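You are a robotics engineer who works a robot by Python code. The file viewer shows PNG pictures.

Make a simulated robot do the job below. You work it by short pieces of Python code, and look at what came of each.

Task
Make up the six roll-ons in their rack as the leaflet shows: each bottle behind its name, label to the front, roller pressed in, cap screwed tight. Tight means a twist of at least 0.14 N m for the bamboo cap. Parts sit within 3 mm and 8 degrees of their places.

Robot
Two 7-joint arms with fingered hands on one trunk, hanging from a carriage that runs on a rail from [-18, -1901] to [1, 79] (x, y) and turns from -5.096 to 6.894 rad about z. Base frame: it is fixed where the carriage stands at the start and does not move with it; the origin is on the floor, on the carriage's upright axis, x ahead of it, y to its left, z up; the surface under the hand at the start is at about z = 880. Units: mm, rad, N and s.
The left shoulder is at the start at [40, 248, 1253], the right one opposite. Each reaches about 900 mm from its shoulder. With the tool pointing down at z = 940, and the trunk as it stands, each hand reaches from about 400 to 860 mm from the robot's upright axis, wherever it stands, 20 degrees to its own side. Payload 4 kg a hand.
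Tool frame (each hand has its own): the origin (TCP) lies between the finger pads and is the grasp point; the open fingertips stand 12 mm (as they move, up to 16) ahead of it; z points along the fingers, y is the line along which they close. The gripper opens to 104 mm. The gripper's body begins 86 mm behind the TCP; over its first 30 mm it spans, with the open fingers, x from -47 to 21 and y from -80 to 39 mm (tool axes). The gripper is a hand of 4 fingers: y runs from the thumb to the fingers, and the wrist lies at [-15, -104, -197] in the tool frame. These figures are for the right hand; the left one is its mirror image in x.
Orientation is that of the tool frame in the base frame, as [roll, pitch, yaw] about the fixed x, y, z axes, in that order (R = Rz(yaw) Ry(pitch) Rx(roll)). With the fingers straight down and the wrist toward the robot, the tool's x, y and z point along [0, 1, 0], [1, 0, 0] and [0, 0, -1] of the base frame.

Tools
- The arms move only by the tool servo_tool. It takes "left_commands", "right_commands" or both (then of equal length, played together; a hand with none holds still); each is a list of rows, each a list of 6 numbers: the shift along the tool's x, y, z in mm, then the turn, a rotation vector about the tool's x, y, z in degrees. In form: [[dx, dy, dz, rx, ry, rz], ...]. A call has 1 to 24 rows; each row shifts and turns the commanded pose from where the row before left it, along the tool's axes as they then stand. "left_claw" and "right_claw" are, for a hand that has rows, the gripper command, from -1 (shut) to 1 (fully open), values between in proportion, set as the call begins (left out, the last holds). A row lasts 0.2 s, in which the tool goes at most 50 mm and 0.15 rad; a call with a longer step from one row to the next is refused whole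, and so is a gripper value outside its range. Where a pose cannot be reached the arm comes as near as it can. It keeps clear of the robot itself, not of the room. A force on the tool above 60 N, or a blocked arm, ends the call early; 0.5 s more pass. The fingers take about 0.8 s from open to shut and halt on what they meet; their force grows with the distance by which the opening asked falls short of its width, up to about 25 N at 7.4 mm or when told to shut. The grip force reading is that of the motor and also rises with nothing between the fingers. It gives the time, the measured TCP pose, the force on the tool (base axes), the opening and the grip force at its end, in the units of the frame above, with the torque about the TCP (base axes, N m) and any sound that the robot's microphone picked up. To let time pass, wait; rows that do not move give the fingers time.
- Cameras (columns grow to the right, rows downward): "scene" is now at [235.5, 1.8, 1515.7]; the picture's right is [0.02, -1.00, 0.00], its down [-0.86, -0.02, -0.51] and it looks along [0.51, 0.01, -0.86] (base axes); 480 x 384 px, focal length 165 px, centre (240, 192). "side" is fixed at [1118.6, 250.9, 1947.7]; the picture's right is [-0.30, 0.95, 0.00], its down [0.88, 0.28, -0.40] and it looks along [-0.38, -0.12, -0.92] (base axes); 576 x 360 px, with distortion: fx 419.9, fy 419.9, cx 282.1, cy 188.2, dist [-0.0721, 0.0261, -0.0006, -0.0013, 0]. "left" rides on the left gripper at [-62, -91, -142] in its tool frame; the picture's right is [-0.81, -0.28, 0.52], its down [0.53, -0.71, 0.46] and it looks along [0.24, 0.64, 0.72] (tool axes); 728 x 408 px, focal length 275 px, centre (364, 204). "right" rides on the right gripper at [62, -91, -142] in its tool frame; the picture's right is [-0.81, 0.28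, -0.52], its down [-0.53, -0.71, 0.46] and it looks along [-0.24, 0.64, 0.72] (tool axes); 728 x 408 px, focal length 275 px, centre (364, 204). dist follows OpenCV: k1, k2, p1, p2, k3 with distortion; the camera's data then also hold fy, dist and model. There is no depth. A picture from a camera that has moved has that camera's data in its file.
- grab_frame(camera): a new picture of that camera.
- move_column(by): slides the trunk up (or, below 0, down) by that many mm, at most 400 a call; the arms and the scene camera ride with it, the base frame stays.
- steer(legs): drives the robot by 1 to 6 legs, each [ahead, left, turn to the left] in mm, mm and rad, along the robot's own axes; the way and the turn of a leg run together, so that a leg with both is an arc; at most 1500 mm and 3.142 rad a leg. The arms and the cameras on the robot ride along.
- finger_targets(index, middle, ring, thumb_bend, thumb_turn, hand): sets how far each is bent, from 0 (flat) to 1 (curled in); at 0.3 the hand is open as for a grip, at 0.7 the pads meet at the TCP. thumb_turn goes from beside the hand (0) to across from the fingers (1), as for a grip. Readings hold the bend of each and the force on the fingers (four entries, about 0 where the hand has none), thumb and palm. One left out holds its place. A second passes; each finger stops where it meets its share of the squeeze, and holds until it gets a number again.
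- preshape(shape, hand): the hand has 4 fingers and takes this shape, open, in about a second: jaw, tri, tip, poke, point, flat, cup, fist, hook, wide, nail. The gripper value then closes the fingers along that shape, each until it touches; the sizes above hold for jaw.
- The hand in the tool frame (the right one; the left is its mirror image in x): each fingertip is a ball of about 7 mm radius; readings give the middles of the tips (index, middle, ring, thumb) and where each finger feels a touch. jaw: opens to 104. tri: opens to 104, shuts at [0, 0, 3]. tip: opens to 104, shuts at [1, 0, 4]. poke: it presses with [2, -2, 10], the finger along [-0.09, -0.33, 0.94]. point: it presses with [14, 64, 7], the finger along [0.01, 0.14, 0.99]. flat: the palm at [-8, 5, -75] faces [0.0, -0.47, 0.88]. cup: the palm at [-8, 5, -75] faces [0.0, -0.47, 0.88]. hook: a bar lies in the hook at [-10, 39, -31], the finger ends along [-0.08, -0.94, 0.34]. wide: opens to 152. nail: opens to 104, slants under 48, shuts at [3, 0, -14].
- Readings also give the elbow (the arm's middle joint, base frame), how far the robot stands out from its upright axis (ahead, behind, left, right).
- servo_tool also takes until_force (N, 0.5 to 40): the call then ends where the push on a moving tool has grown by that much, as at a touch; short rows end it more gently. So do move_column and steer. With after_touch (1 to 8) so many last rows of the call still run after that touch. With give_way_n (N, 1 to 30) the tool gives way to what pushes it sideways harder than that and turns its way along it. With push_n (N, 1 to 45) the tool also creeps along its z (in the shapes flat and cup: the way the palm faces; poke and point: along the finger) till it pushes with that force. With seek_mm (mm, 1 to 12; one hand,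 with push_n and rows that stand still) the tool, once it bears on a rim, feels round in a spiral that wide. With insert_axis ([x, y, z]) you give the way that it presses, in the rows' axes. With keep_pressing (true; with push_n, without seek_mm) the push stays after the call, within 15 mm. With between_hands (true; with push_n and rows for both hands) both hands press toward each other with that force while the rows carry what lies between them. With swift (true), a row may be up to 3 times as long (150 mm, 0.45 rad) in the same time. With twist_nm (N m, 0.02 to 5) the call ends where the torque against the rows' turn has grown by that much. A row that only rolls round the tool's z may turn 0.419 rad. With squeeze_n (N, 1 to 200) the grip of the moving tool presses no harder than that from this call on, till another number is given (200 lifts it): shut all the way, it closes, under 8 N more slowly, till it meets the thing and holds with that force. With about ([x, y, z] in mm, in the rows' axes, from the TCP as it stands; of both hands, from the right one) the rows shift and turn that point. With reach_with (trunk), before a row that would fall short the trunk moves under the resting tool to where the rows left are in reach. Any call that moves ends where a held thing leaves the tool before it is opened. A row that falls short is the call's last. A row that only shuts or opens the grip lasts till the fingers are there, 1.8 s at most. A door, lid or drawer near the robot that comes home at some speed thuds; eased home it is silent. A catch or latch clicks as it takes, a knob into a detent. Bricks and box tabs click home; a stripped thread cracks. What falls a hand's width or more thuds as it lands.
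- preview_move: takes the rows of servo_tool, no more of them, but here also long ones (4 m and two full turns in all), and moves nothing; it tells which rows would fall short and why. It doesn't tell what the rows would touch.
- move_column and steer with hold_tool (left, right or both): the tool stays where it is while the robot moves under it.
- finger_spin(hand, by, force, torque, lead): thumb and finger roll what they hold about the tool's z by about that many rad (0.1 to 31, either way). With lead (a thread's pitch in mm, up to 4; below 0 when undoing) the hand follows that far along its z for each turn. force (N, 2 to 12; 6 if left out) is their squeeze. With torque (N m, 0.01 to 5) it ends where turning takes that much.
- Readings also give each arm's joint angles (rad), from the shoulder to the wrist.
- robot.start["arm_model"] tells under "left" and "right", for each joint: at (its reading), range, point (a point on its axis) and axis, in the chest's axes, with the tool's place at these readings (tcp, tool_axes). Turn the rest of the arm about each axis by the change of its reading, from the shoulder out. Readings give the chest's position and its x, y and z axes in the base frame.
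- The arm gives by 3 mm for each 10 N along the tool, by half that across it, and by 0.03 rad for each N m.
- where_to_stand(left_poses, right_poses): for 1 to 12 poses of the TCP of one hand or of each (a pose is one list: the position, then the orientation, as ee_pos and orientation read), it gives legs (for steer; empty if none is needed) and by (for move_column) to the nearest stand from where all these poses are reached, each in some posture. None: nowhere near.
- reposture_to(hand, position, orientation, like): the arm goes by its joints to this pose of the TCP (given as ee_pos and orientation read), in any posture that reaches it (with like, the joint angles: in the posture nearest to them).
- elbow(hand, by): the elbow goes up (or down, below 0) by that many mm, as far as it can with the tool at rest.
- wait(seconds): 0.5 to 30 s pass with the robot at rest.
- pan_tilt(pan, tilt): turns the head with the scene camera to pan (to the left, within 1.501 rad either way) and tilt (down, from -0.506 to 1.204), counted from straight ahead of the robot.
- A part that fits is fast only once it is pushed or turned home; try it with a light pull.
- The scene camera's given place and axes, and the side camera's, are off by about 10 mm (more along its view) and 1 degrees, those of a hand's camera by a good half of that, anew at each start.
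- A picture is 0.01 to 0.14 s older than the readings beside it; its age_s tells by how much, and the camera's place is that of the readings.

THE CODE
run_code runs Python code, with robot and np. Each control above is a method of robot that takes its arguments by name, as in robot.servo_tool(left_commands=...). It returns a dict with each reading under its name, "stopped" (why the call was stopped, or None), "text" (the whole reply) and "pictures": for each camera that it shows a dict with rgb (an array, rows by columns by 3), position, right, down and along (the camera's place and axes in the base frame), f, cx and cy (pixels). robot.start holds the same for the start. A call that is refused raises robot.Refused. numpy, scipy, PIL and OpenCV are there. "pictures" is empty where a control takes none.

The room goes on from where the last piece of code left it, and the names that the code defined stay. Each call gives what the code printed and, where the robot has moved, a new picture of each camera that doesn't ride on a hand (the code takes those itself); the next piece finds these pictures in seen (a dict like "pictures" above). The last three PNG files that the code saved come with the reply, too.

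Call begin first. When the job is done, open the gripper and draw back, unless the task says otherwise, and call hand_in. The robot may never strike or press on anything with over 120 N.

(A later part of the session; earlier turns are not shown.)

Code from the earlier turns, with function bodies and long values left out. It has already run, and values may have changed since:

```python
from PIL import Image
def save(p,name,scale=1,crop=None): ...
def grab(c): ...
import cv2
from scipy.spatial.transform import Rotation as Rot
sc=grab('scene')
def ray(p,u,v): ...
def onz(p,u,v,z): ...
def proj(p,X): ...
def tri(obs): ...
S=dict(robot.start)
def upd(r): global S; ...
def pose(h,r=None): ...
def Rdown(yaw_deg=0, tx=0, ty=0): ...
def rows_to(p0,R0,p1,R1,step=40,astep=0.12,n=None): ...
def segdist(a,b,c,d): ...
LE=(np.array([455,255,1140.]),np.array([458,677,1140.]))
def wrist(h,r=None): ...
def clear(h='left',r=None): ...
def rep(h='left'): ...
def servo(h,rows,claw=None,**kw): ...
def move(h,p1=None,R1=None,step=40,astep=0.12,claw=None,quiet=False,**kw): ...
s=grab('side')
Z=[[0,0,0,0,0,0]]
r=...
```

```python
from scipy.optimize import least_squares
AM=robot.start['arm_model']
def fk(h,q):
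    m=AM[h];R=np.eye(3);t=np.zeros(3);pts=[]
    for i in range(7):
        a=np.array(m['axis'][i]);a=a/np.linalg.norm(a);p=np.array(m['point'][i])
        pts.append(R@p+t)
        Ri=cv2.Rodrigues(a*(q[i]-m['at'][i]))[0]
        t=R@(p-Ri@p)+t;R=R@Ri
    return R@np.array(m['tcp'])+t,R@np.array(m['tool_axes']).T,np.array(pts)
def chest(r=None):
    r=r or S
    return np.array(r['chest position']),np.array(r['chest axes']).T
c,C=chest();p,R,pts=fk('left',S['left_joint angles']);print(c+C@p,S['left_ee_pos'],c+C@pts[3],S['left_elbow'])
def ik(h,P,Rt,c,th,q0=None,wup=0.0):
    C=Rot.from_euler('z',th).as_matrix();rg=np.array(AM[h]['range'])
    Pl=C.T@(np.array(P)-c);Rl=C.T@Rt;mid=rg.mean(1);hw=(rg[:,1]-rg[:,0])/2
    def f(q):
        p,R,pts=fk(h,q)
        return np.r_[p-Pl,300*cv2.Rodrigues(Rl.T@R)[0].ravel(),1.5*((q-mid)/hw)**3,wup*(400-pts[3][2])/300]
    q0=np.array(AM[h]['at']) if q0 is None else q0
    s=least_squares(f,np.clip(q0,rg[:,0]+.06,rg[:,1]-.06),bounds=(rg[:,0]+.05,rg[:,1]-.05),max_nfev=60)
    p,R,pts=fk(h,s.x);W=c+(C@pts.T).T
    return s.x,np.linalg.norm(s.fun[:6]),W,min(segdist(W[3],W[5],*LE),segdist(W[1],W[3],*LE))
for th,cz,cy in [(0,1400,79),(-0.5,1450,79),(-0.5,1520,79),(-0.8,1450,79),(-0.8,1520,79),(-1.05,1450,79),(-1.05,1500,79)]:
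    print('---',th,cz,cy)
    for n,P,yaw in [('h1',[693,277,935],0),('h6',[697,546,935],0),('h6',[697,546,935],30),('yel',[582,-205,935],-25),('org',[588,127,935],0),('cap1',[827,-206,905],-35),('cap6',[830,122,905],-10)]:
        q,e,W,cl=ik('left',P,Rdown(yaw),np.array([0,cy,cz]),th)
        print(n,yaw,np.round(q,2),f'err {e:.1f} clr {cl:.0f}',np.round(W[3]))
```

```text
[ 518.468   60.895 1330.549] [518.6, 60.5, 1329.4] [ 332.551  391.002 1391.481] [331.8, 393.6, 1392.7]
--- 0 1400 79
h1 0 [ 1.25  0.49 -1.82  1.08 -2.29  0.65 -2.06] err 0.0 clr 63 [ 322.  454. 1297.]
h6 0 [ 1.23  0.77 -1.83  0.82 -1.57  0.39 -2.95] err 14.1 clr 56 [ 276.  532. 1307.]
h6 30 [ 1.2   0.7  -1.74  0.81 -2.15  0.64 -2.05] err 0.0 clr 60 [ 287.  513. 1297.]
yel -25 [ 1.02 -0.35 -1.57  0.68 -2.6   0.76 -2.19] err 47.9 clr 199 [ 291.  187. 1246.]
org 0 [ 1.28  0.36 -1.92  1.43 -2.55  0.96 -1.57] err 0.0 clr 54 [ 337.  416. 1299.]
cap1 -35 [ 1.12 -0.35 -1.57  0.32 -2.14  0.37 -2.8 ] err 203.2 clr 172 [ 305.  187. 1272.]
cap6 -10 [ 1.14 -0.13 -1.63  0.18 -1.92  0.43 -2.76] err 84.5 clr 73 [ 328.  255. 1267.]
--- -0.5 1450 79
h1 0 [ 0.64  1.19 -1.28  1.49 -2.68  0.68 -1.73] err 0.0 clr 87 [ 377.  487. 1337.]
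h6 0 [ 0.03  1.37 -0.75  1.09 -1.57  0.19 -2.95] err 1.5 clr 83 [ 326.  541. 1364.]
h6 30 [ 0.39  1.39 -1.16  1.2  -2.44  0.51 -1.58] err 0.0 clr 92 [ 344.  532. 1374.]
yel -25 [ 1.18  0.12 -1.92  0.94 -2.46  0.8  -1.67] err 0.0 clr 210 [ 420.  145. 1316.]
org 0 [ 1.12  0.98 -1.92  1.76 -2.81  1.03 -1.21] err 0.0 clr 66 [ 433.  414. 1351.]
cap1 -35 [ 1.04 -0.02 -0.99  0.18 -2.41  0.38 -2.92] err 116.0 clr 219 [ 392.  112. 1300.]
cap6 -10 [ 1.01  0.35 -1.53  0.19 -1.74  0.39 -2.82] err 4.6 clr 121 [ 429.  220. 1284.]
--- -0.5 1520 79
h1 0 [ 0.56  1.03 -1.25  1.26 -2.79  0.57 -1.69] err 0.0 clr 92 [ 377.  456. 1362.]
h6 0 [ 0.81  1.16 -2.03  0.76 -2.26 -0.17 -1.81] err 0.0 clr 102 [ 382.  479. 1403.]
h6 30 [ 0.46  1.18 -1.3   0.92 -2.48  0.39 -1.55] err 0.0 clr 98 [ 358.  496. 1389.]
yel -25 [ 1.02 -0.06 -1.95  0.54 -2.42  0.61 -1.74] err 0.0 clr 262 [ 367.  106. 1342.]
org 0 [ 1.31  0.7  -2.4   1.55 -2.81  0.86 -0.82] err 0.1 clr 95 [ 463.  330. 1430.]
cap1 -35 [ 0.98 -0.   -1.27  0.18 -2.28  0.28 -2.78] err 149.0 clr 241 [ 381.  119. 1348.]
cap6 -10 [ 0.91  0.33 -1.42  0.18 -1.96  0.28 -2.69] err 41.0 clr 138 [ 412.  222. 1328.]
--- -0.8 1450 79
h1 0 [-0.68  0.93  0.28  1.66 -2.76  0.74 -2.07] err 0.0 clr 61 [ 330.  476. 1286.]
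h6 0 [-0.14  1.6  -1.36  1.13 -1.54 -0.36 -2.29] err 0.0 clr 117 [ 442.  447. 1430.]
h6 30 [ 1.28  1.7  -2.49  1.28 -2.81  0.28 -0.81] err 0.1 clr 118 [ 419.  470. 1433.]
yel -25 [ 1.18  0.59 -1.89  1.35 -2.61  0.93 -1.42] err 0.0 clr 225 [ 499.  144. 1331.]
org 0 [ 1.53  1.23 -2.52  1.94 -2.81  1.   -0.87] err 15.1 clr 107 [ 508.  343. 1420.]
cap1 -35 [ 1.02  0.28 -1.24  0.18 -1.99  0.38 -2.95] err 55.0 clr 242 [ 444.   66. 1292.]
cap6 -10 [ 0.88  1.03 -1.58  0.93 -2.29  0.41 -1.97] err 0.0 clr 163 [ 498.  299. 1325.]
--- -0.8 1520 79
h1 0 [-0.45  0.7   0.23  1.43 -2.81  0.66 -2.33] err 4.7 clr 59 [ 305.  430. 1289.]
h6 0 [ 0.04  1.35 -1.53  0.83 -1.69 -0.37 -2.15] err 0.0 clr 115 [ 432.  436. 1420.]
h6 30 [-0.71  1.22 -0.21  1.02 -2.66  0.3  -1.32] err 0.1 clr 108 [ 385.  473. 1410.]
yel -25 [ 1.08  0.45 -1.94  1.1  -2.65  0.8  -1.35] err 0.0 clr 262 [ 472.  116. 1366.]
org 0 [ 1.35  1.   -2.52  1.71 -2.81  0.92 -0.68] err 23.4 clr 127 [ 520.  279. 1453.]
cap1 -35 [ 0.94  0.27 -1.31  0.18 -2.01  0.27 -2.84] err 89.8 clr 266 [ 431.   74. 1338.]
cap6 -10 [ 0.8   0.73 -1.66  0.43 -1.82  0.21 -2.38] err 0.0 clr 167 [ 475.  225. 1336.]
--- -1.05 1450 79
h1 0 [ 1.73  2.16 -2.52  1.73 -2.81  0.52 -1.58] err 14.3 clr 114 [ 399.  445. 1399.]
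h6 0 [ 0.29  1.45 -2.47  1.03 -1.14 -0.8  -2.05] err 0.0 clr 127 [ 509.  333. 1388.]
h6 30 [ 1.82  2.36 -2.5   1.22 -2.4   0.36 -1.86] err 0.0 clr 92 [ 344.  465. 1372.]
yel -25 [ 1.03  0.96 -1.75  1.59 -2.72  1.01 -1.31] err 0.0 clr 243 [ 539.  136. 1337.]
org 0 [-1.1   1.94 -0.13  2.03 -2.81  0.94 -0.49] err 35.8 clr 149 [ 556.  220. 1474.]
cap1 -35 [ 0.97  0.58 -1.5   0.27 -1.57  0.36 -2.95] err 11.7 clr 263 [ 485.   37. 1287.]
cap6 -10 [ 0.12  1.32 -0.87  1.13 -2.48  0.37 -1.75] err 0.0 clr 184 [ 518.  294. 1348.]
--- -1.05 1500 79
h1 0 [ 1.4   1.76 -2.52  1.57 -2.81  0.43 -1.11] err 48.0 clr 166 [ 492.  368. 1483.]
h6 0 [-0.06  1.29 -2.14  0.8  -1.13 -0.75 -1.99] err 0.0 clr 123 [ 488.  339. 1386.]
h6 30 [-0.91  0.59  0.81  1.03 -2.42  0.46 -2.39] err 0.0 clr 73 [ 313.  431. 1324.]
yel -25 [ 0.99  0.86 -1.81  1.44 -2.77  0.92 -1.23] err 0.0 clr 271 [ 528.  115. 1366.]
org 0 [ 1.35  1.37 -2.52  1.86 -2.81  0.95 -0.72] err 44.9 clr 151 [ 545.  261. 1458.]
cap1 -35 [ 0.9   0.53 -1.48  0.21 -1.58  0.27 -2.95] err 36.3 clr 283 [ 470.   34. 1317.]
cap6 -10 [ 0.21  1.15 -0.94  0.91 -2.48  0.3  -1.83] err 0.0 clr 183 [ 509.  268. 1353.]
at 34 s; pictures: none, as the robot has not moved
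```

```python
for th,cz,cy in [(0.9,1300,79),(1.05,1300,79),(1.2,1300,79),(1.2,1380,79),(1.4,1380,79)]:
    print('---',th,cz,cy)
    for n,P,yaw in [('h1',[693,277,935],0),('h6',[697,546,935],0),('h6',[697,546,935],40),('yel',[582,-205,935],-25),('org',[588,127,935],0),('cap1',[827,-206,905],-35),('cap6',[830,122,905],-10)]:
        q,e,W,cl=ik('right',P,Rdown(yaw),np.array([0,cy,cz]),th)
        print(n,yaw,np.round(q,2),f'err {e:.1f} clr {cl:.0f}',np.round(W[3]))
ims=[]
for pan,tilt in [(1.5,0.5),(1.5,1.15),(-1.5,0.7)]:
    r=upd(robot.pan_tilt(pan=pan,tilt=tilt)); p=grab('scene'); ims.append(p); save(p,f'p{len(ims)}.png',2)
    print(p['position'],p['along'])
upd(robot.pan_tilt(pan=0,tilt=1.03));
```

```text
--- 0.9 1300 79
h1 0 [ 1.35  1.05 -1.73  1.63 -2.39  1.27 -1.4 ] err 0.0 clr 131 [ 541.  -66. 1254.]
h6 0 [ 1.33  0.01 -1.6   0.18 -2.24  1.05 -1.81] err 22.7 clr 47 [ 392.  221. 1221.]
h6 40 [ 1.34  0.21 -1.69  0.4  -1.86  0.73 -2.55] err 0.1 clr 70 [ 444.  179. 1224.]
yel -25 [ 0.81  2.27 -1.83  2.29 -2.79  0.78 -0.95] err 0.0 clr 413 [ 342. -320. 1422.]
org 0 [ 0.65  1.51 -1.17  2.24 -2.61  1.36 -1.25] err 0.0 clr 146 [ 496. -213. 1268.]
cap1 -35 [ 0.16  1.75 -1.02  1.37 -2.07  0.67 -1.39] err 0.0 clr 413 [ 480. -237. 1335.]
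cap6 -10 [ 1.14  1.24 -1.55  1.34 -2.34  1.02 -1.61] err 0.0 clr 293 [ 528. -132. 1244.]
--- 1.05 1300 79
h1 0 [ 1.17  1.3  -1.55  1.77 -2.43  1.29 -1.37] err 0.0 clr 132 [ 553.  -67. 1254.]
h6 0 [ 1.38  0.32 -1.81  0.51 -2.08  1.13 -1.65] err 0.0 clr 74 [ 454.  222. 1233.]
h6 40 [ 1.38  0.61 -1.74  0.87 -2.03  0.77 -2.24] err 0.0 clr 114 [ 512.  151. 1240.]
yel -25 [ 1.04  2.51 -2.08  2.28 -2.81  0.72 -1.09] err 0.0 clr 380 [ 311. -307. 1412.]
org 0 [ 0.14  1.81 -0.84  2.33 -2.6   1.18 -0.98] err 0.0 clr 146 [ 520. -159. 1356.]
cap1 -35 [ 0.1   1.9  -1.3   1.41 -1.99  0.43 -1.19] err 0.0 clr 379 [ 510. -167. 1376.]
cap6 -10 [ 0.86  1.48 -1.35  1.46 -2.33  0.97 -1.54] err 0.0 clr 294 [ 538. -126. 1266.]
--- 1.2 1300 79
h1 0 [ 0.62  1.53 -1.06  1.88 -2.43  1.25 -1.31] err 0.0 clr 132 [ 560.  -59. 1277.]
h6 0 [ 1.4   0.69 -1.8   0.91 -2.15  1.21 -1.48] err 0.0 clr 108 [ 512.  207. 1248.]
h6 40 [ 1.14  0.9  -1.34  1.12 -2.28  0.91 -2.2 ] err 0.0 clr 123 [ 541.  135. 1213.]
yel -25 [ 0.83  2.52 -2.13  2.2  -2.81  0.58 -0.87] err 25.6 clr 349 [ 372. -231. 1455.]
org 0 [ 0.32  2.   -1.21  2.4  -2.67  1.07 -0.79] err 0.0 clr 146 [ 524. -107. 1406.]
cap1 -35 [ 0.13  1.94 -1.63  1.4  -2.06  0.22 -0.94] err 0.0 clr 345 [ 533. -100. 1388.]
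cap6 -10 [ 0.12  1.75 -0.89  1.55 -2.23  0.77 -1.32] err 0.0 clr 290 [ 553.  -77. 1335.]
--- 1.2 1380 79
h1 0 [ 0.76  1.41 -1.36  1.74 -2.54  1.14 -1.2 ] err 0.0 clr 132 [ 562.  -32. 1326.]
h6 0 [ 1.26  0.54 -1.81  0.65 -2.14  1.05 -1.49] err 0.0 clr 104 [ 479.  233. 1282.]
h6 40 [ 1.22  0.79 -1.72  0.92 -2.16  0.66 -2.08] err 0.0 clr 140 [ 525.  168. 1290.]
yel -25 [ 1.25  2.52 -2.35  2.04 -2.81  0.66 -1.12] err 29.3 clr 392 [ 351. -276. 1439.]
org 0 [-0.54  1.93 -0.6   2.23 -2.81  1.02 -0.45] err 2.0 clr 144 [ 561.  -19. 1451.]
cap1 -35 [ 0.04  1.72 -1.59  1.22 -2.27  0.21 -0.68] err 0.0 clr 379 [ 549.  -93. 1396.]
cap6 -10 [ 0.27  1.53 -1.05  1.37 -2.38  0.74 -1.29] err 0.0 clr 290 [ 556.  -67. 1345.]
--- 1.4 1380 79
h1 0 [-0.03  1.73 -0.85  1.85 -2.5   0.94 -0.89] err 0.0 clr 133 [ 574.   42. 1408.]
h6 0 [ 1.21  0.96 -1.74  1.02 -2.24  1.11 -1.33] err 0.0 clr 125 [ 529.  227. 1300.]
h6 40 [ 0.96  1.15 -1.41  1.18 -2.32  0.71 -1.98] err 0.0 clr 152 [ 553.  161. 1291.]
yel -25 [ 1.09  2.52 -2.48  1.93 -2.81  0.5  -0.88] err 52.8 clr 362 [ 414. -190. 1474.]
org 0 [ 0.95  1.99 -2.02  2.26 -2.81  1.03 -0.78] err 22.2 clr 132 [ 538.  -70. 1431.]
cap1 -35 [ 0.71  1.74 -2.52  1.18 -2.81  0.09  0.04] err 14.7 clr 337 [ 562.  -21. 1392.]
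cap6 -10 [ 0.08  1.74 -1.28  1.43 -2.4   0.48 -0.87] err 0.0 clr 280 [ 573.   28. 1406.]
[ 167.6  103.9 1716.7] [ 0.064  0.875 -0.479]
[ 164.8   65.5 1659.4] [ 0.03   0.407 -0.913]
[ 167.   -96.2 1696.5] [ 0.055 -0.763 -0.644]
at 43 s; pictures: scene, side, p1.png, p2.png, p3.png
```

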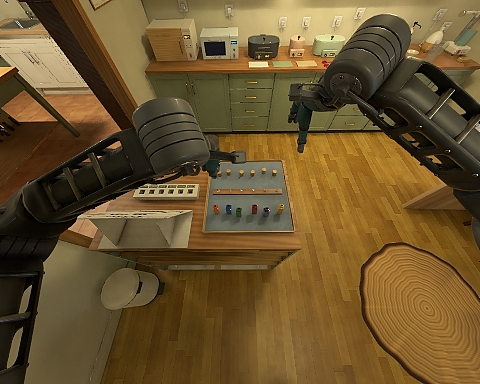

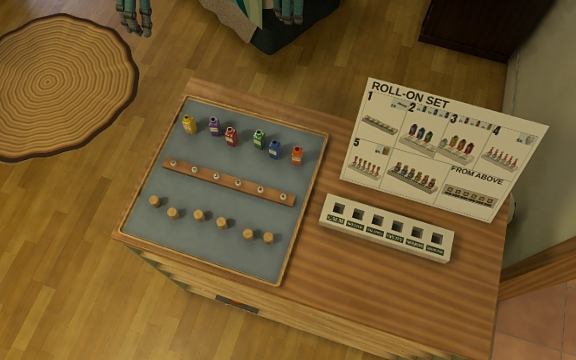

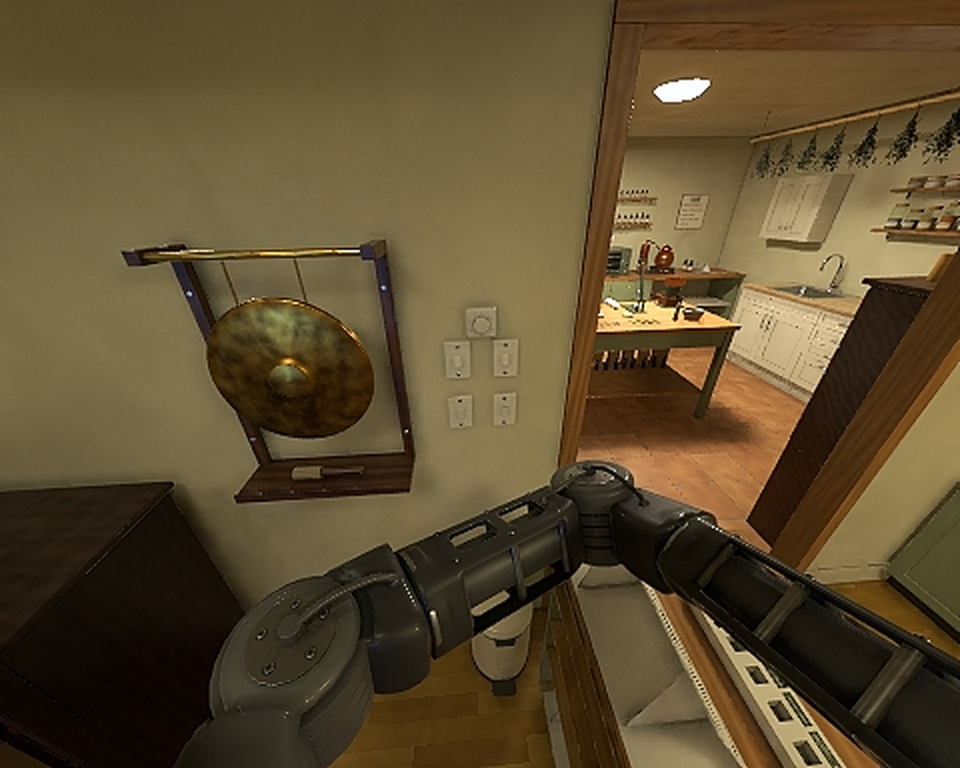

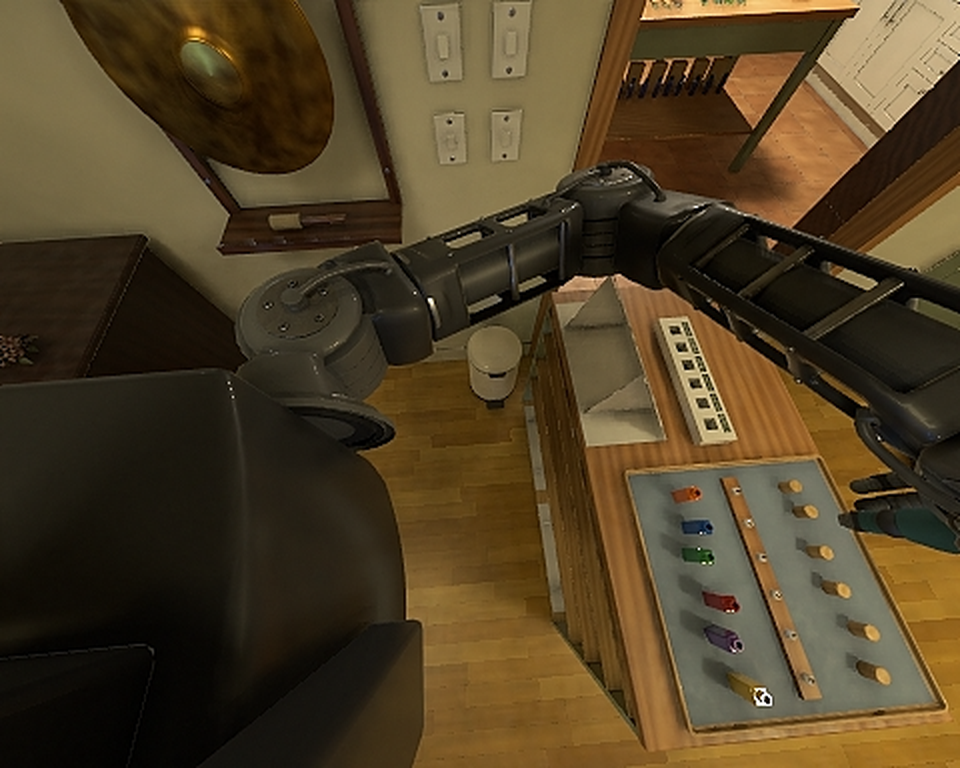

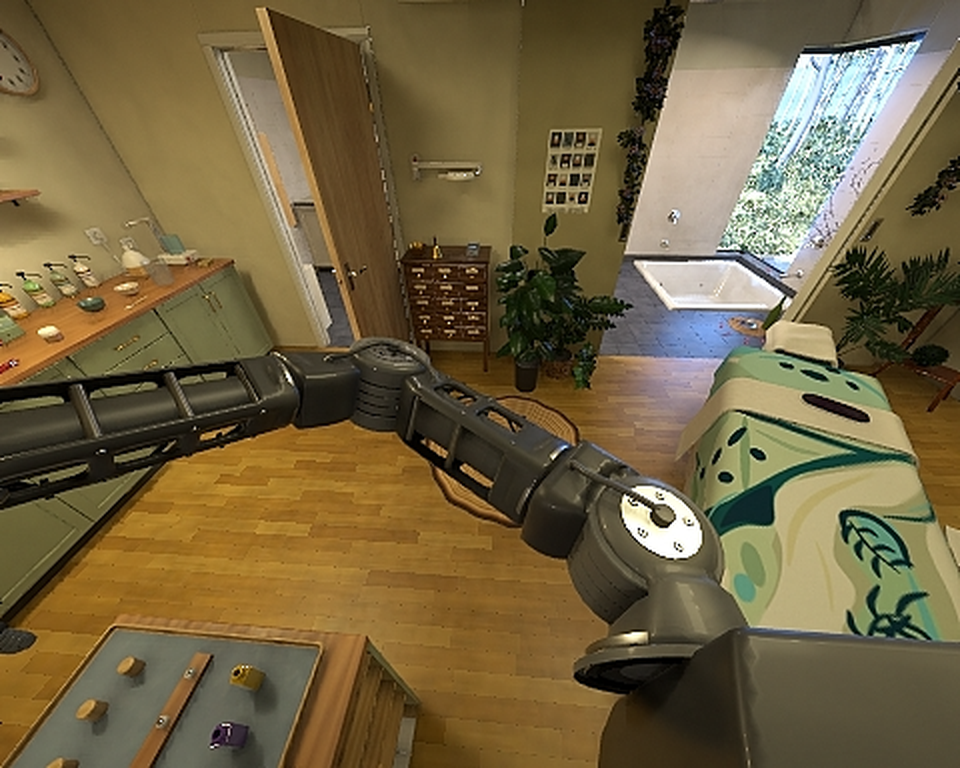

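```python
p1,p2,p3=ims
print('wall/floor',onz(p2,210,182,0),onz(p2,232,180,0))
print('shelf',tri([(p1,235/2,497/2),(p2,219/2,249/2)]))
print('cab',tri([(p1,174/2,483/2),(p2,146/2,235/2)]))
def ony(p,u,v,y):
    o,d=ray(p,u,v); return o+d*(y-o[1])/d[1]
wy=onz(p2,210,182,0)[1]
print('shelf back',ony(p1,414/2,455/2,wy),'cab corner',ony(p1,174/2,483/2,wy), 'gong top',ony(p1,385/2,245/2,wy))
zs=ony(p1,414/2,455/2,wy)[2]; print('shelf front',onz(p1,410/2,488/2,zs))
print('cab floor',onz(s,420,40,0),onz(s,505,60,0))
r=upd(robot.preshape(shape='tip',hand='right'))
r=upd(robot.steer(legs=[[0,72,0],[0,0,0.8]])); print(r['text'])
```

```text
wall/floor [-111.327  953.489    0.   ] [138.756 960.944   0.   ]
shelf (array([-447.096,  776.061, 1029.138]), [[-1.7, 0.5], [1.6, -0.5]])
cab (array([-638.948,  831.675, 1037.033]), [[-2.1, 0.6], [1.9, -0.6]])
shelf back [ 13.117 953.489 995.676] cab corner [-759.019  953.489  927.798] gong top [   6.201  953.489 1632.506]
shelf front [ 16.191 809.948 995.676]
cab floor [-870.123  501.91     0.   ] [-883.005 1020.729    0.   ]
time_s: 46.6
left_ee_pos: [313.0, 490.9, 1331.0]
left_orientation: [-3.142, 0.003, 2.385]
left_ft_force: [0.4, 0.4, 0.6]
left_wrist_torque: [0.02, 0.02, 0.03]
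left_gripper_width: 5.7
left_grasp_force: 0.1
left_shape: jaw
left_bend: [0.68, 0.67, 0.68, 0.68, 1.0]
left_finger forces: [0.1, 0.1, 0.0, 0.0, 0.0, 0.0]
left_fingertips: [[-6.3, 10.4, 4.0], [11.0, 10.7, 3.9], [28.5, 9.3, 0.9], [-0.5, -10.3, 3.0]]
left_joint angles: [1.48, 0.541, -1.133, 1.953, -2.149, 1.787, -1.934]
left_elbow: [-58.0, 583.2, 1392.2]
right_ee_pos: [539.3, 410.2, 1369.4]
right_orientation: [-3.141, 0.001, 2.385]
right_ft_force: [-0.1, -0.7, -0.7]
right_wrist_torque: [-0.01, -0.04, 0.0]
right_gripper_width: 104.0
right_grasp_force: 0.0
right_shape: tip
right_bend: [0.3, 0.93, 0.95, 0.3, 0.97]
right_finger forces: [0.1, 0.0, 0.0, 0.1, 0.0, 0.1]
right_fingertips: [[1.2, 59.2, 1.6], [-8.6, -3.7, -46.7], [-24.8, -7.4, -54.8], [0.1, -60.1, 2.5]]
right_joint angles: [1.637, 0.682, -1.225, 1.651, -2.012, 1.564, -2.25]
right_elbow: [528.8, 0.4, 1431.9]
trunk travel left (down, up): [-527.0, 236.0]
robot x, y, heading: [-0.4, 73.5, 0.821]
stands out: [683.0, 94.0, 466.0, 509.0]
chest position: [1.0, 71.6, 1404.1]
chest axes: [[0.6858, 0.7277, 0.0], [-0.7277, 0.6858, 0.0001], [0.0, -0.0001, 1.0]]
head pan, tilt: [0.0, 1.031]
at 47 s; pictures: scene, side
```

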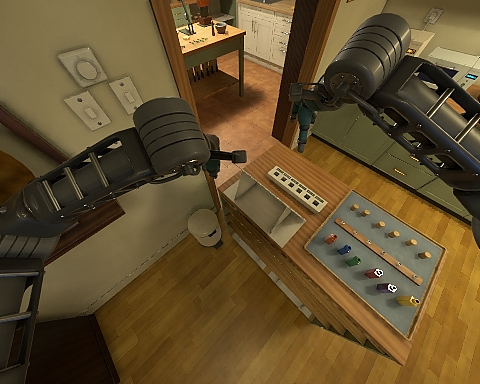

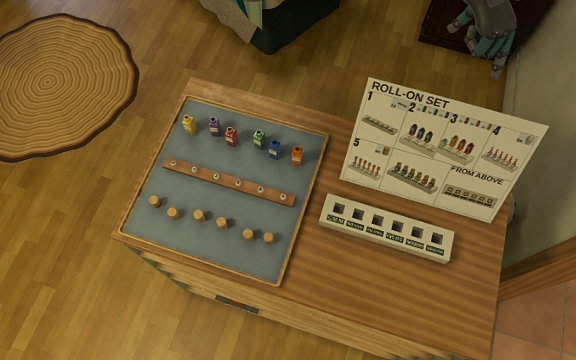

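```python
import pickle
H='right'
def preview(h,p1,R1):
    p0,R0=pose(h); rows=rows_to(p0,R0,np.array(p1,float),R1,40,0.12,n=None)
    if len(rows)>24: rows=rows_to(p0,R0,np.array(p1,float),R1,n=24)
    return robot.preview_move(**{h+'_commands':rows})
V=[]
def shot(tag=''):
    p=grab('right'); p=dict(p); p['S']={k:v for k,v in S.items() if k not in('pictures','text')}; p['tag']=tag; V.append(p); return p
move(H,[700,150,1300],Rdown(35))
upd(robot.move_column(by=-80)); rep(H)
r=preview(H,[700,150,1080],Rdown(25)); print(r)
move(H,[700,150,1080],Rdown(25),claw=-0.3); print(S['text'])
p=shot(); save(p,'a.png',1.5)
move(H,[680,-60,1060],Rdown(10)); p=shot(); save(p,'b.png',1.5)
print(S['right_joint angles'])
```

```text
t=48.7 right p=[ 698.7  151.9 1299.8] yaw=35.2 z=[ 0.002  0.002 -1.   ] F=[-0.7, 0.6, -0.2] T=[-0.02, 0.0, -0.02] w=104.0 g=0.1 elb=[492.2, -234.3, 1404.2] clr=431 stop=None
t=50.4 right p=[ 699.5  152.1 1221.6] yaw=34.8 z=[ 0.002  0.002 -1.   ] F=[0.7, 0.1, 0.3] T=[0.0, -0.01, 0.02] w=104.0 g=0.1 elb=[490.2, -235.2, 1326.7] clr=369 stop=None
{'stopped': None, 'text': 'every row is in reach\nright fingertips at the last pose, as now bent (base frame): [[751.0, 175.0, 1076.0], [700.0, 140.0, 1125.0], [704.0, 124.0, 1133.0], [645.0, 124.0, 1076.0]]', 'every row is in reach': '', 'right fingertips at the last pose, as now bent (base frame)': [[751.0, 175.0, 1076.0], [700.0, 140.0, 1125.0], [704.0, 124.0, 1133.0], [645.0, 124.0, 1076.0]], 'pictures': {}}
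t=51.7 right p=[ 698.1  151.  1078.8] yaw=25.3 z=[-0.003  0.001 -1.   ] F=[0.4, -0.8, 0.5] T=[-0.02, 0.0, 0.01] w=39.1 g=2.7 elb=[488.8, -237.3, 1305.3] clr=263 stop=None
time_s: 51.7
left_ee_pos: [313.3, 491.0, 1250.8]
left_orientation: [-3.141, -0.002, 2.383]
left_ft_force: [-0.3, -0.5, 0.1]
left_wrist_torque: [0.01, 0.01, 0.01]
left_gripper_width: 5.7
left_grasp_force: 0.0
left_shape: jaw
left_bend: [0.68, 0.67, 0.68, 0.68, 1.0]
left_finger forces: [0.1, 0.0, 0.0, 0.0, 0.1, 0.1]
left_fingertips: [[-6.3, 10.4, 4.0], [11.0, 10.7, 3.9], [28.5, 9.3, 0.9], [-0.5, -10.3, 3.0]]
left_joint angles: [1.48, 0.539, -1.133, 1.953, -2.149, 1.789, -1.936]
left_elbow: [-53.7, 581.9, 1312.6]
right_ee_pos: [698.1, 151.0, 1078.8]
right_orientation: [-3.139, -0.002, 2.012]
right_ft_force: [0.4, -0.8, 0.5]
right_wrist_torque: [-0.02, 0.0, 0.01]
right_gripper_width: 39.1
right_grasp_force: 2.7
right_shape: tip
right_bend: [0.55, 0.93, 0.95, 0.54, 1.0]
right_finger forces: [0.1, 0.0, 0.0, 0.0, 0.0, 0.0]
right_fingertips: [[0.7, 26.3, 4.0], [-8.8, -3.7, -48.2], [-24.8, -7.4, -54.8], [0.4, -27.3, 2.8]]
right_joint angles: [1.216, 1.442, -1.321, 1.929, -2.182, 1.1, -2.133]
right_elbow: [488.8, -237.3, 1305.3]
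right joints allow a turn about the tool's z of: [5.411, -0.524]
trunk travel left (down, up): [-447.0, 316.0]
robot x, y, heading: [-0.4, 73.5, 0.819]
stands out: [587.0, 94.0, 465.0, 634.0]
chest position: [-0.0, 71.6, 1324.9]
chest axes: [[0.6865, 0.7271, 0.0], [-0.7271, 0.6865, 0.0], [0.0, 0.0, 1.0]]
head pan, tilt: [0.0, 1.031]
t=53.4 right p=[ 678.3  -60.6 1059.9] yaw=10.0 z=[ 0.001  0.002 -1.   ] F=[-0.4, -0.7, -0.5] T=[0.0, 0.02, -0.03] w=38.0 g=0.1 elb=[367.4, -353.8, 1372.3] clr=388 stop=None
[1.166, 2.0, -1.478, 2.152, -2.19, 0.86, -2.028]
at 53 s; pictures: scene, side, a.png, b.png
```

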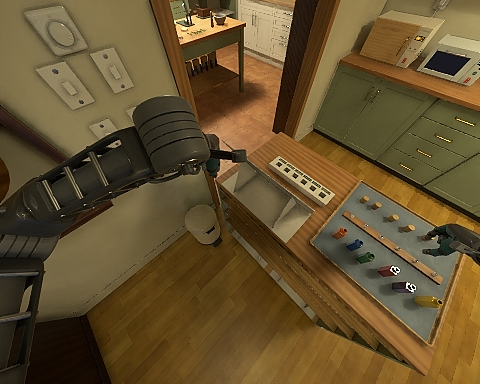

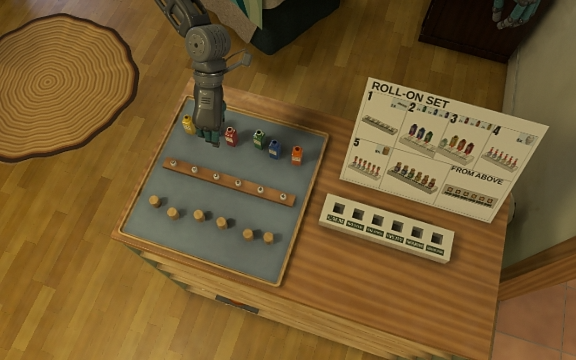

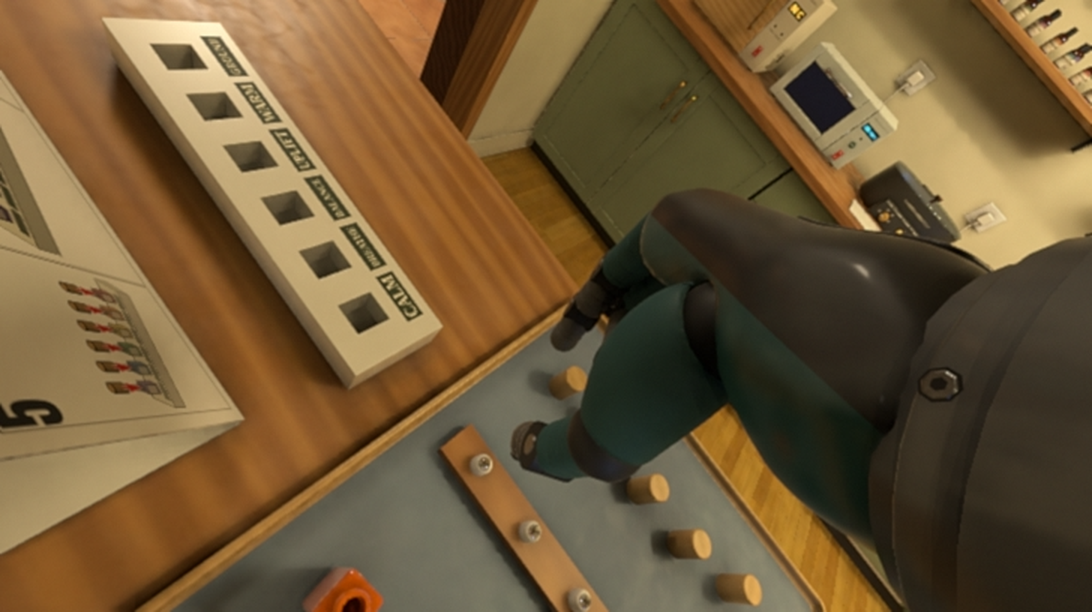

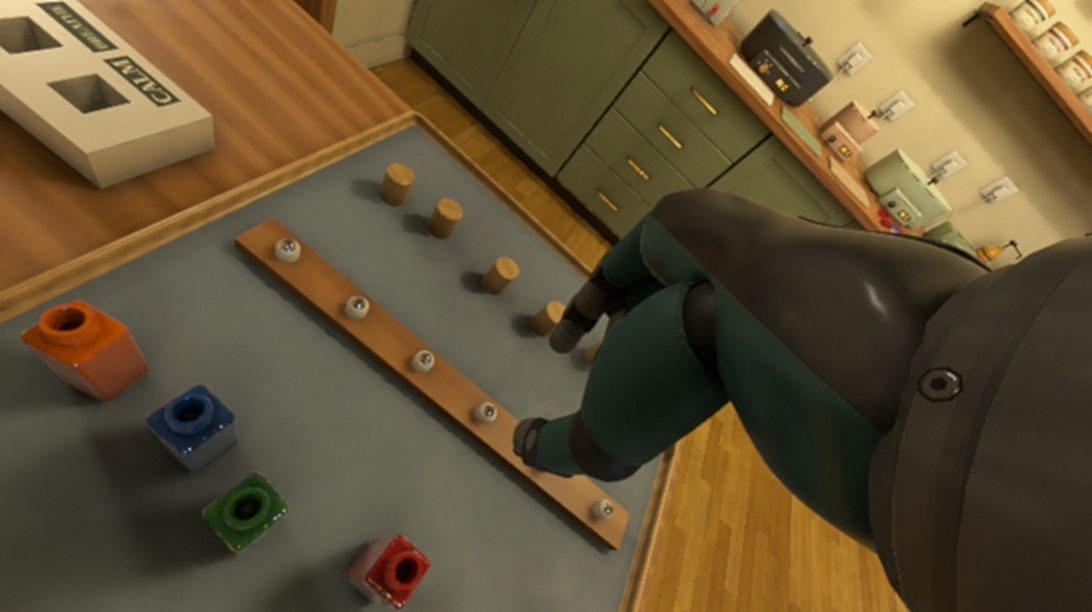

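```python
def goto(P,R,**kw):
    r=preview(H,P,R)
    if 'every row is in reach' not in r['text']:
        print('NOT REACHED',P,r['text'][:400]); return False
    r=move(H,P,R,**kw); return not r['stopped']
for P,R in [([620,-60,1040],Rdown(10)),([600,-200,1050],Rdown(0)),([700,-230,1050],Rdown(-10)),([760,-120,1020],Rdown(-5,10,0)),([760,0,1020],Rdown(10,-12,0)),([700,20,1030],Rdown(0,0,12)),([650,-100,1040],Rdown(-40,0,-12)),([600,-100,1040],Rdown(-70)),([560,-60,1040],Rdown(-110))]:
    if goto(P,R): shot('tray')
    print(S['right_joint angles'],S.get("right joints allow a turn about the tool's z of"))
def sheet(ps,name,cols=3,sc=0.6):
    ims=[cv2.resize(p['rgb'] if isinstance(p,dict) else p,None,fx=sc,fy=sc,interpolation=cv2.INTER_AREA if sc<1 else cv2.INTER_CUBIC) for p in ps]
    while len(ims)%cols: ims.append(np.zeros_like(ims[0]))
    Image.fromarray(np.vstack([np.hstack(ims[i:i+cols]) for i in range(0,len(ims),cols)])).save(name)
sheet(V[2:],'a.png'); save(V[-1],'b.png',1.5)
```

```text
t=54.3 right p=[ 621.6  -60.  1041. ] yaw=9.9 z=[ 0.003 -0.003 -1.   ] F=[0.2, -0.2, 0.4] T=[-0.03, 0.01, 0.01] w=38.1 g=0.1 elb=[343.3, -360.4, 1381.3] clr=367 stop=None
[1.141, 2.091, -1.559, 2.334, -2.354, 0.853, -1.859] [5.411, -0.524]
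t=55.6 right p=[ 600.  -199.4 1048.6] yaw=0.2 z=[-0.002 -0.003 -1.   ] F=[0.1, -0.1, -0.8] T=[-0.03, 0.0, 0.0] w=38.1 g=0.0 elb=[242.9, -377.5, 1424.9] clr=483 stop=None
[1.1, 2.436, -1.656, 2.309, -2.253, 0.625, -1.991] [5.76, -2.443]
t=56.7 right p=[ 699.8 -231.7 1050.2] yaw=-10.4 z=[-0.003 -0.001 -1.   ] F=[-0.2, -1.0, 0.5] T=[0.02, -0.02, -0.01] w=38.1 g=0.2 elb=[312.5, -372.5, 1398.3] clr=514 stop=None
[1.117, 2.199, -1.581, 1.974, -2.124, 0.731, -1.984] [6.283, -0.349]
t=57.9 right p=[ 760.2 -120.2 1020.9] yaw=-4.9 z=[-0.172  0.016 -0.985] F=[0.4, -0.2, -0.1] T=[-0.01, -0.02, 0.06] w=38.1 g=0.1 elb=[415.8, -320.3, 1351.2] clr=460 stop=None
[1.068, 1.808, -1.415, 1.696, -1.908, 0.923, -2.154] [2.443, -0.349]
t=59.1 right p=[ 760.8   -0.4 1019. ] yaw=10.0 z=[ 0.205  0.04  -0.978] F=[0.8, -0.6, -0.6] T=[0.01, 0.01, 0.01] w=38.1 g=0.1 elb=[438.0, -306.2, 1337.9] clr=344 stop=None
[1.033, 1.719, -1.456, 1.932, -2.615, 0.78, -1.679] [5.411, -0.524]
t=60.8 right p=[ 701.2   20.8 1032.1] yaw=-0.2 z=[-0.001  0.201 -0.98 ] F=[0.4, -0.5, 0.2] T=[0.01, 0.02, -0.01] w=38.1 g=0.0 elb=[424.8, -313.0, 1346.9] clr=332 stop=None
[1.052, 1.78, -1.408, 2.056, -2.311, 0.855, -1.602] [6.283, -0.524]
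t=62.7 right p=[ 648.8 -102.2 1038.5] yaw=-39.7 z=[-0.13  -0.159 -0.979] F=[0.2, 0.3, 0.2] T=[-0.04, -0.02, 0.01] w=38.1 g=0.0 elb=[427.3, -312.0, 1345.6] clr=315 stop=None
[1.047, 1.763, -1.363, 2.103, -2.204, 1.649, -1.274] [0.524, -1.396]
t=64.2 right p=[ 599.5  -98.4 1040.3] yaw=-70.1 z=[ 0.001 -0.    -1.   ] F=[-0.8, -0.1, 0.3] T=[-0.01, 0.02, 0.01] w=38.1 g=0.1 elb=[420.8, -314.9, 1348.0] clr=294 stop=None
[1.073, 1.787, -1.382, 2.218, -2.051, 1.794, -0.634] [6.283, -1.92]
t=65.8 right p=[ 561.8  -58.7 1039.2] yaw=-110.0 z=[-0.001 -0.    -1.   ] F=[0.6, -0.3, 0.2] T=[0.04, 0.0, -0.01] w=38.1 g=0.1 elb=[460.6, -276.5, 1314.5] clr=265 stop=None
[1.087, 1.597, -1.333, 2.066, -1.627, 1.995, 0.079] [4.014, -1.396]
at 66 s; pictures: scene, side, a.png, b.png
```

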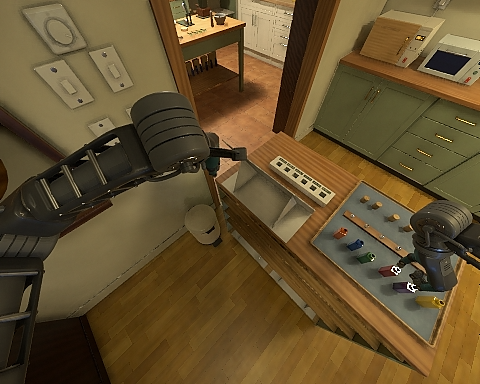

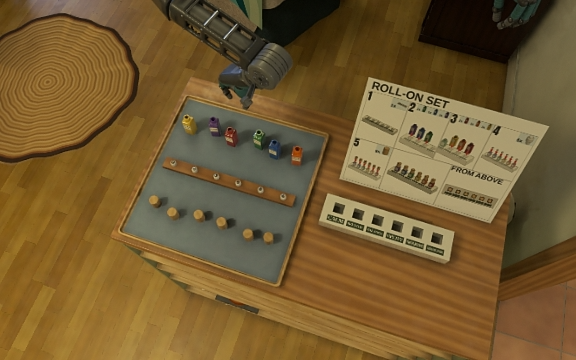

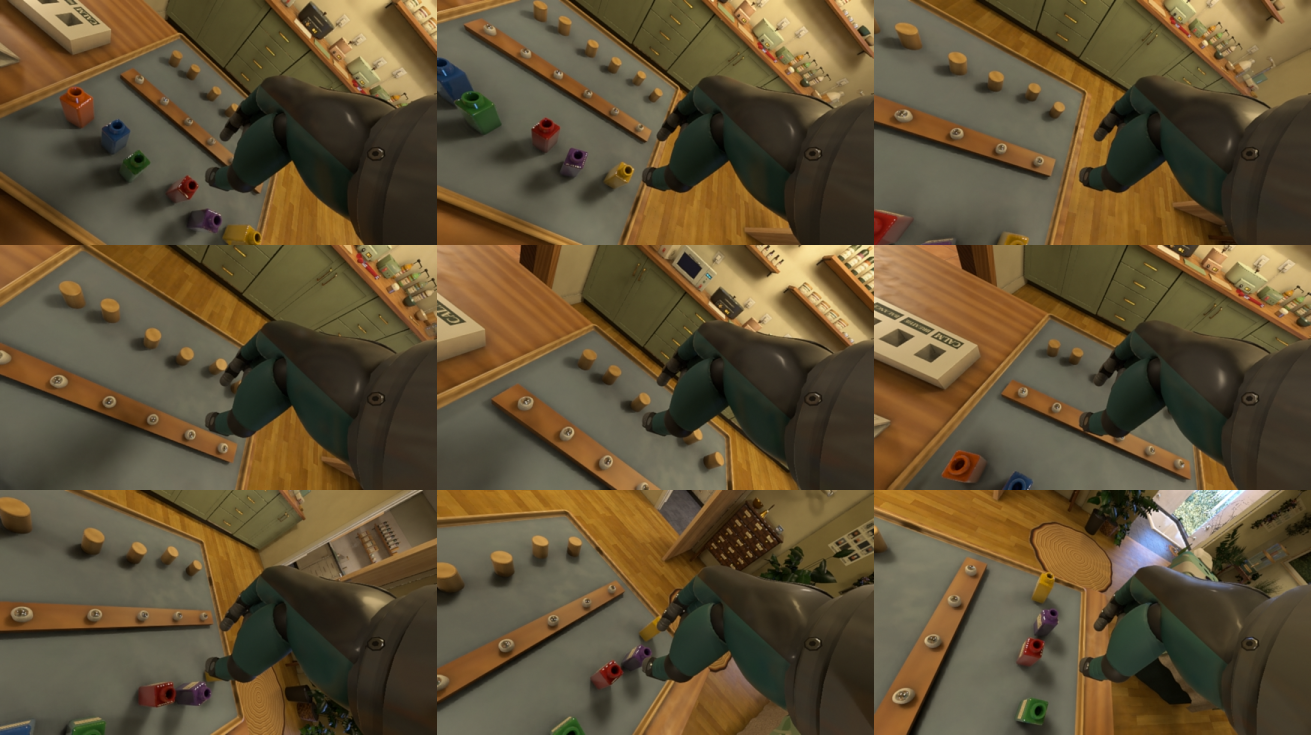

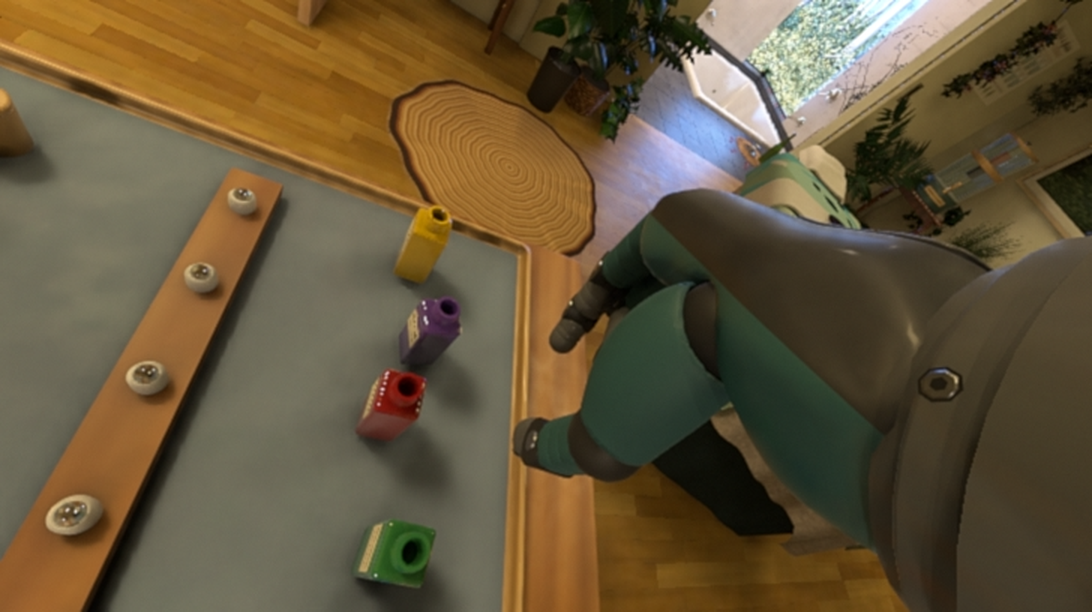

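```python
n0=len(V)
for P,R in [([600,-100,1030],Rdown(-140)),([610,-130,1020],Rdown(-175)),([610,30,1020],Rdown(-178)),([620,130,1020],Rdown(-178))]:
    if goto(P,R): shot('tray')
    print(S['right_joint angles'],S.get("right joints allow a turn about the tool's z of"))
sheet(V[n0:],'a.png',2,1.0)
```

```text
t=67.3 right p=[ 598.6 -101.9 1031.3] yaw=-140.3 z=[-0.006  0.002 -1.   ] F=[0.3, -0.1, -0.7] T=[0.0, 0.03, 0.0] w=38.1 g=0.1 elb=[453.3, -286.4, 1323.0] clr=363 stop=None
[1.061, 1.635, -1.328, 1.782, -1.415, 1.925, 0.283] [6.283, -5.061]
t=68.9 right p=[ 610.5 -127.9 1018.6] yaw=-174.9 z=[ 0.01 -0.   -1.  ] F=[-1.1, 0.3, -0.2] T=[-0.02, 0.01, -0.02] w=38.1 g=0.2 elb=[440.4, -297.0, 1333.3] clr=447 stop=None
[1.016, 1.698, -1.356, 1.602, -1.147, 1.763, 0.597] [5.934, -5.585]
t=70.2 right p=[ 609.3   28.5 1020.5] yaw=-177.8 z=[-0.002 -0.002 -1.   ] F=[-0.6, -0.3, -0.5] T=[0.01, 0.01, 0.02] w=38.1 g=0.0 elb=[497.4, -217.3, 1287.9] clr=340 stop=None
[1.141, 1.372, -1.339, 1.539, -1.129, 1.768, 0.944] [1.92, -4.014]
t=71.2 right p=[ 620.9  131.5 1021.1] yaw=-177.8 z=[-0.004 -0.002 -1.   ] F=[0.3, -0.3, 0.5] T=[0.02, 0.01, 0.03] w=38.1 g=0.1 elb=[523.2, -137.8, 1262.2] clr=294 stop=None
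[1.196, 1.087, -1.312, 1.33, -1.169, 1.805, 1.04] [1.745, -4.189]
at 71 s; pictures: scene, side, a.png
```

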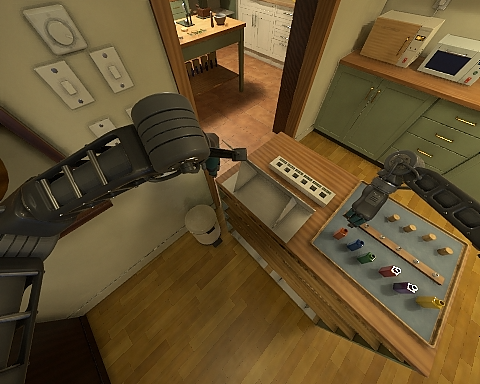

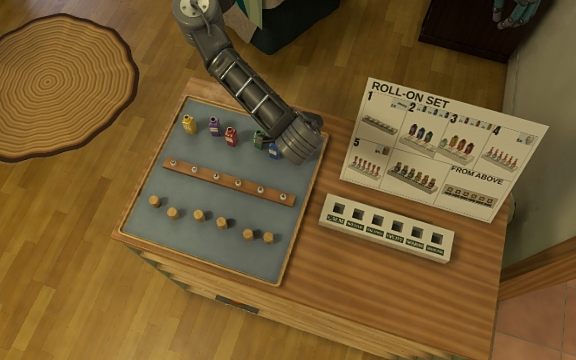

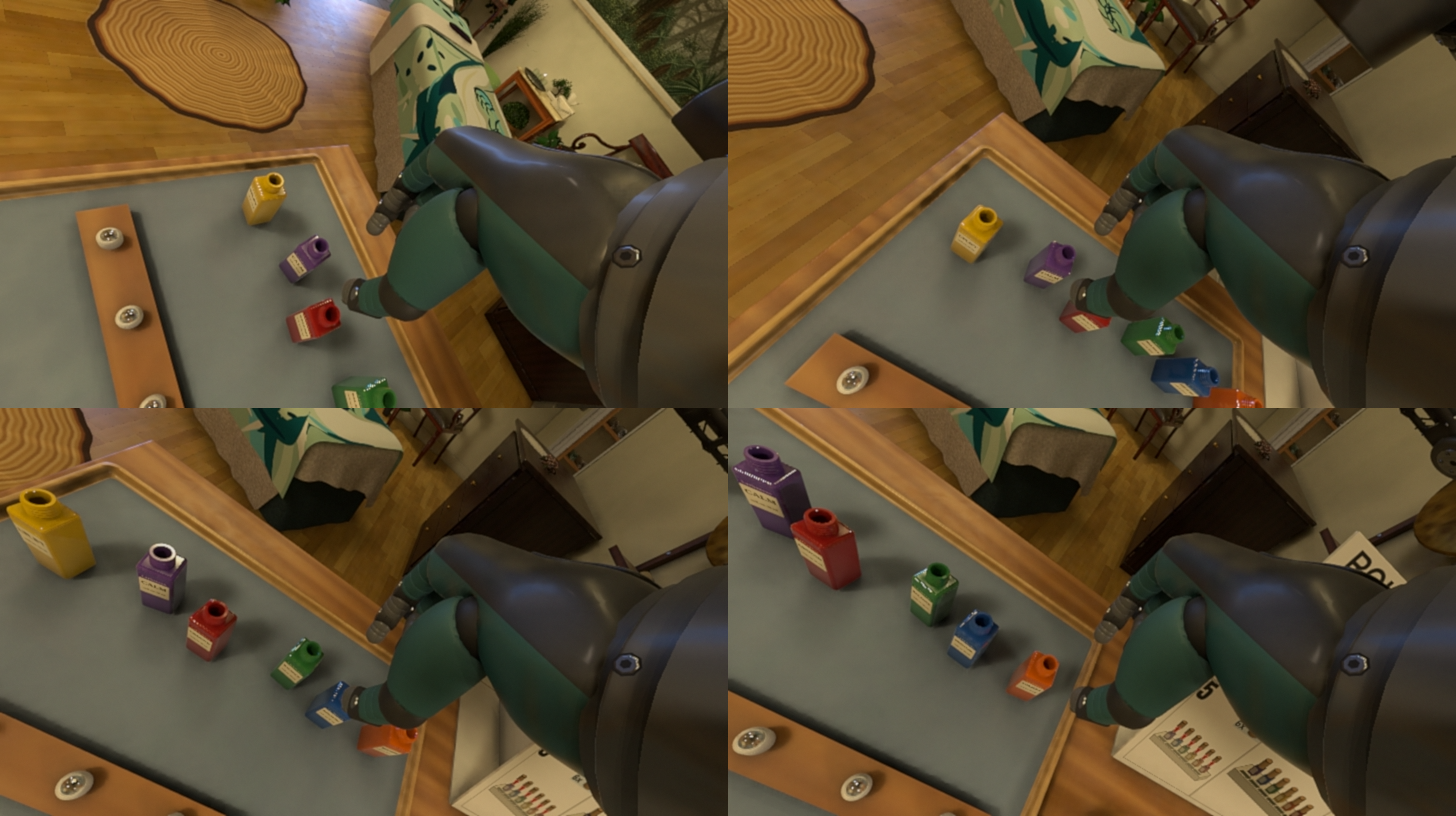

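```python
def zoomat(p,X,r=40,sc=6,up=False):
    u,v=proj(p,X)
    M=np.array([[sc,0,-sc*(u-r)],[0,sc,-sc*(v-r)]],float)
    if up:
        u2,v2=proj(p,np.array(X)+[0,0,10.]);a=np.arctan2(u2-u,-(v2-v))
        Rm=np.array([[np.cos(a),np.sin(a)],[-np.sin(a),np.cos(a)]])*sc
        M=np.c_[Rm,np.array([r*sc,r*sc])-Rm@[u,v]]
    return cv2.warpAffine(p['rgb'],M,(int(2*r*sc),int(2*r*sc)),flags=cv2.INTER_CUBIC)
def crop(p,u,v,r=40,sc=5):
    M=np.array([[sc,0,-sc*(u-r)],[0,sc,-sc*(v-r)]],float)
    return cv2.warpAffine(p['rgb'],M,(int(2*r*sc),int(2*r*sc)),flags=cv2.INTER_CUBIC)
sheet([crop(V[-3],245,235),crop(V[-2],160,170),crop(V[-2],210,220),crop(V[-1],205,185),crop(V[-1],245,230),crop(V[-1],305,268)],'a.png',3,1.0)
if goto([680,170,1100],Rdown(-215)): shot('leaf')
if goto([700,330,1120],Rdown(-235)): shot('leaf')
print(S['right_joint angles'],S.get("right joints allow a turn about the tool's z of"))
save(V[-2],'b.png',1.8);save(V[-1],'c.png',1.8)
```

```text
t=72.8 right p=[ 679.8  168.8 1100.2] yaw=145.0 z=[ 0.002  0.006 -1.   ] F=[-0.6, -0.1, 0.2] T=[-0.01, 0.0, 0.02] w=38.1 g=0.1 elb=[524.0, -135.6, 1285.9] clr=357 stop=None
t=74.4 right p=[ 700.5  328.4 1119.9] yaw=124.6 z=[-0.002 -0.003 -1.   ] F=[0.0, -0.8, -0.3] T=[0.04, 0.01, 0.0] w=38.1 g=0.2 elb=[528.4, -1.6, 1297.3] clr=283 stop=None
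[1.445, 0.684, -1.276, 0.775, -1.173, 1.473, 1.841] [0.873, -0.175]
at 74 s; pictures: scene, side, a.png, b.png, c.png
```

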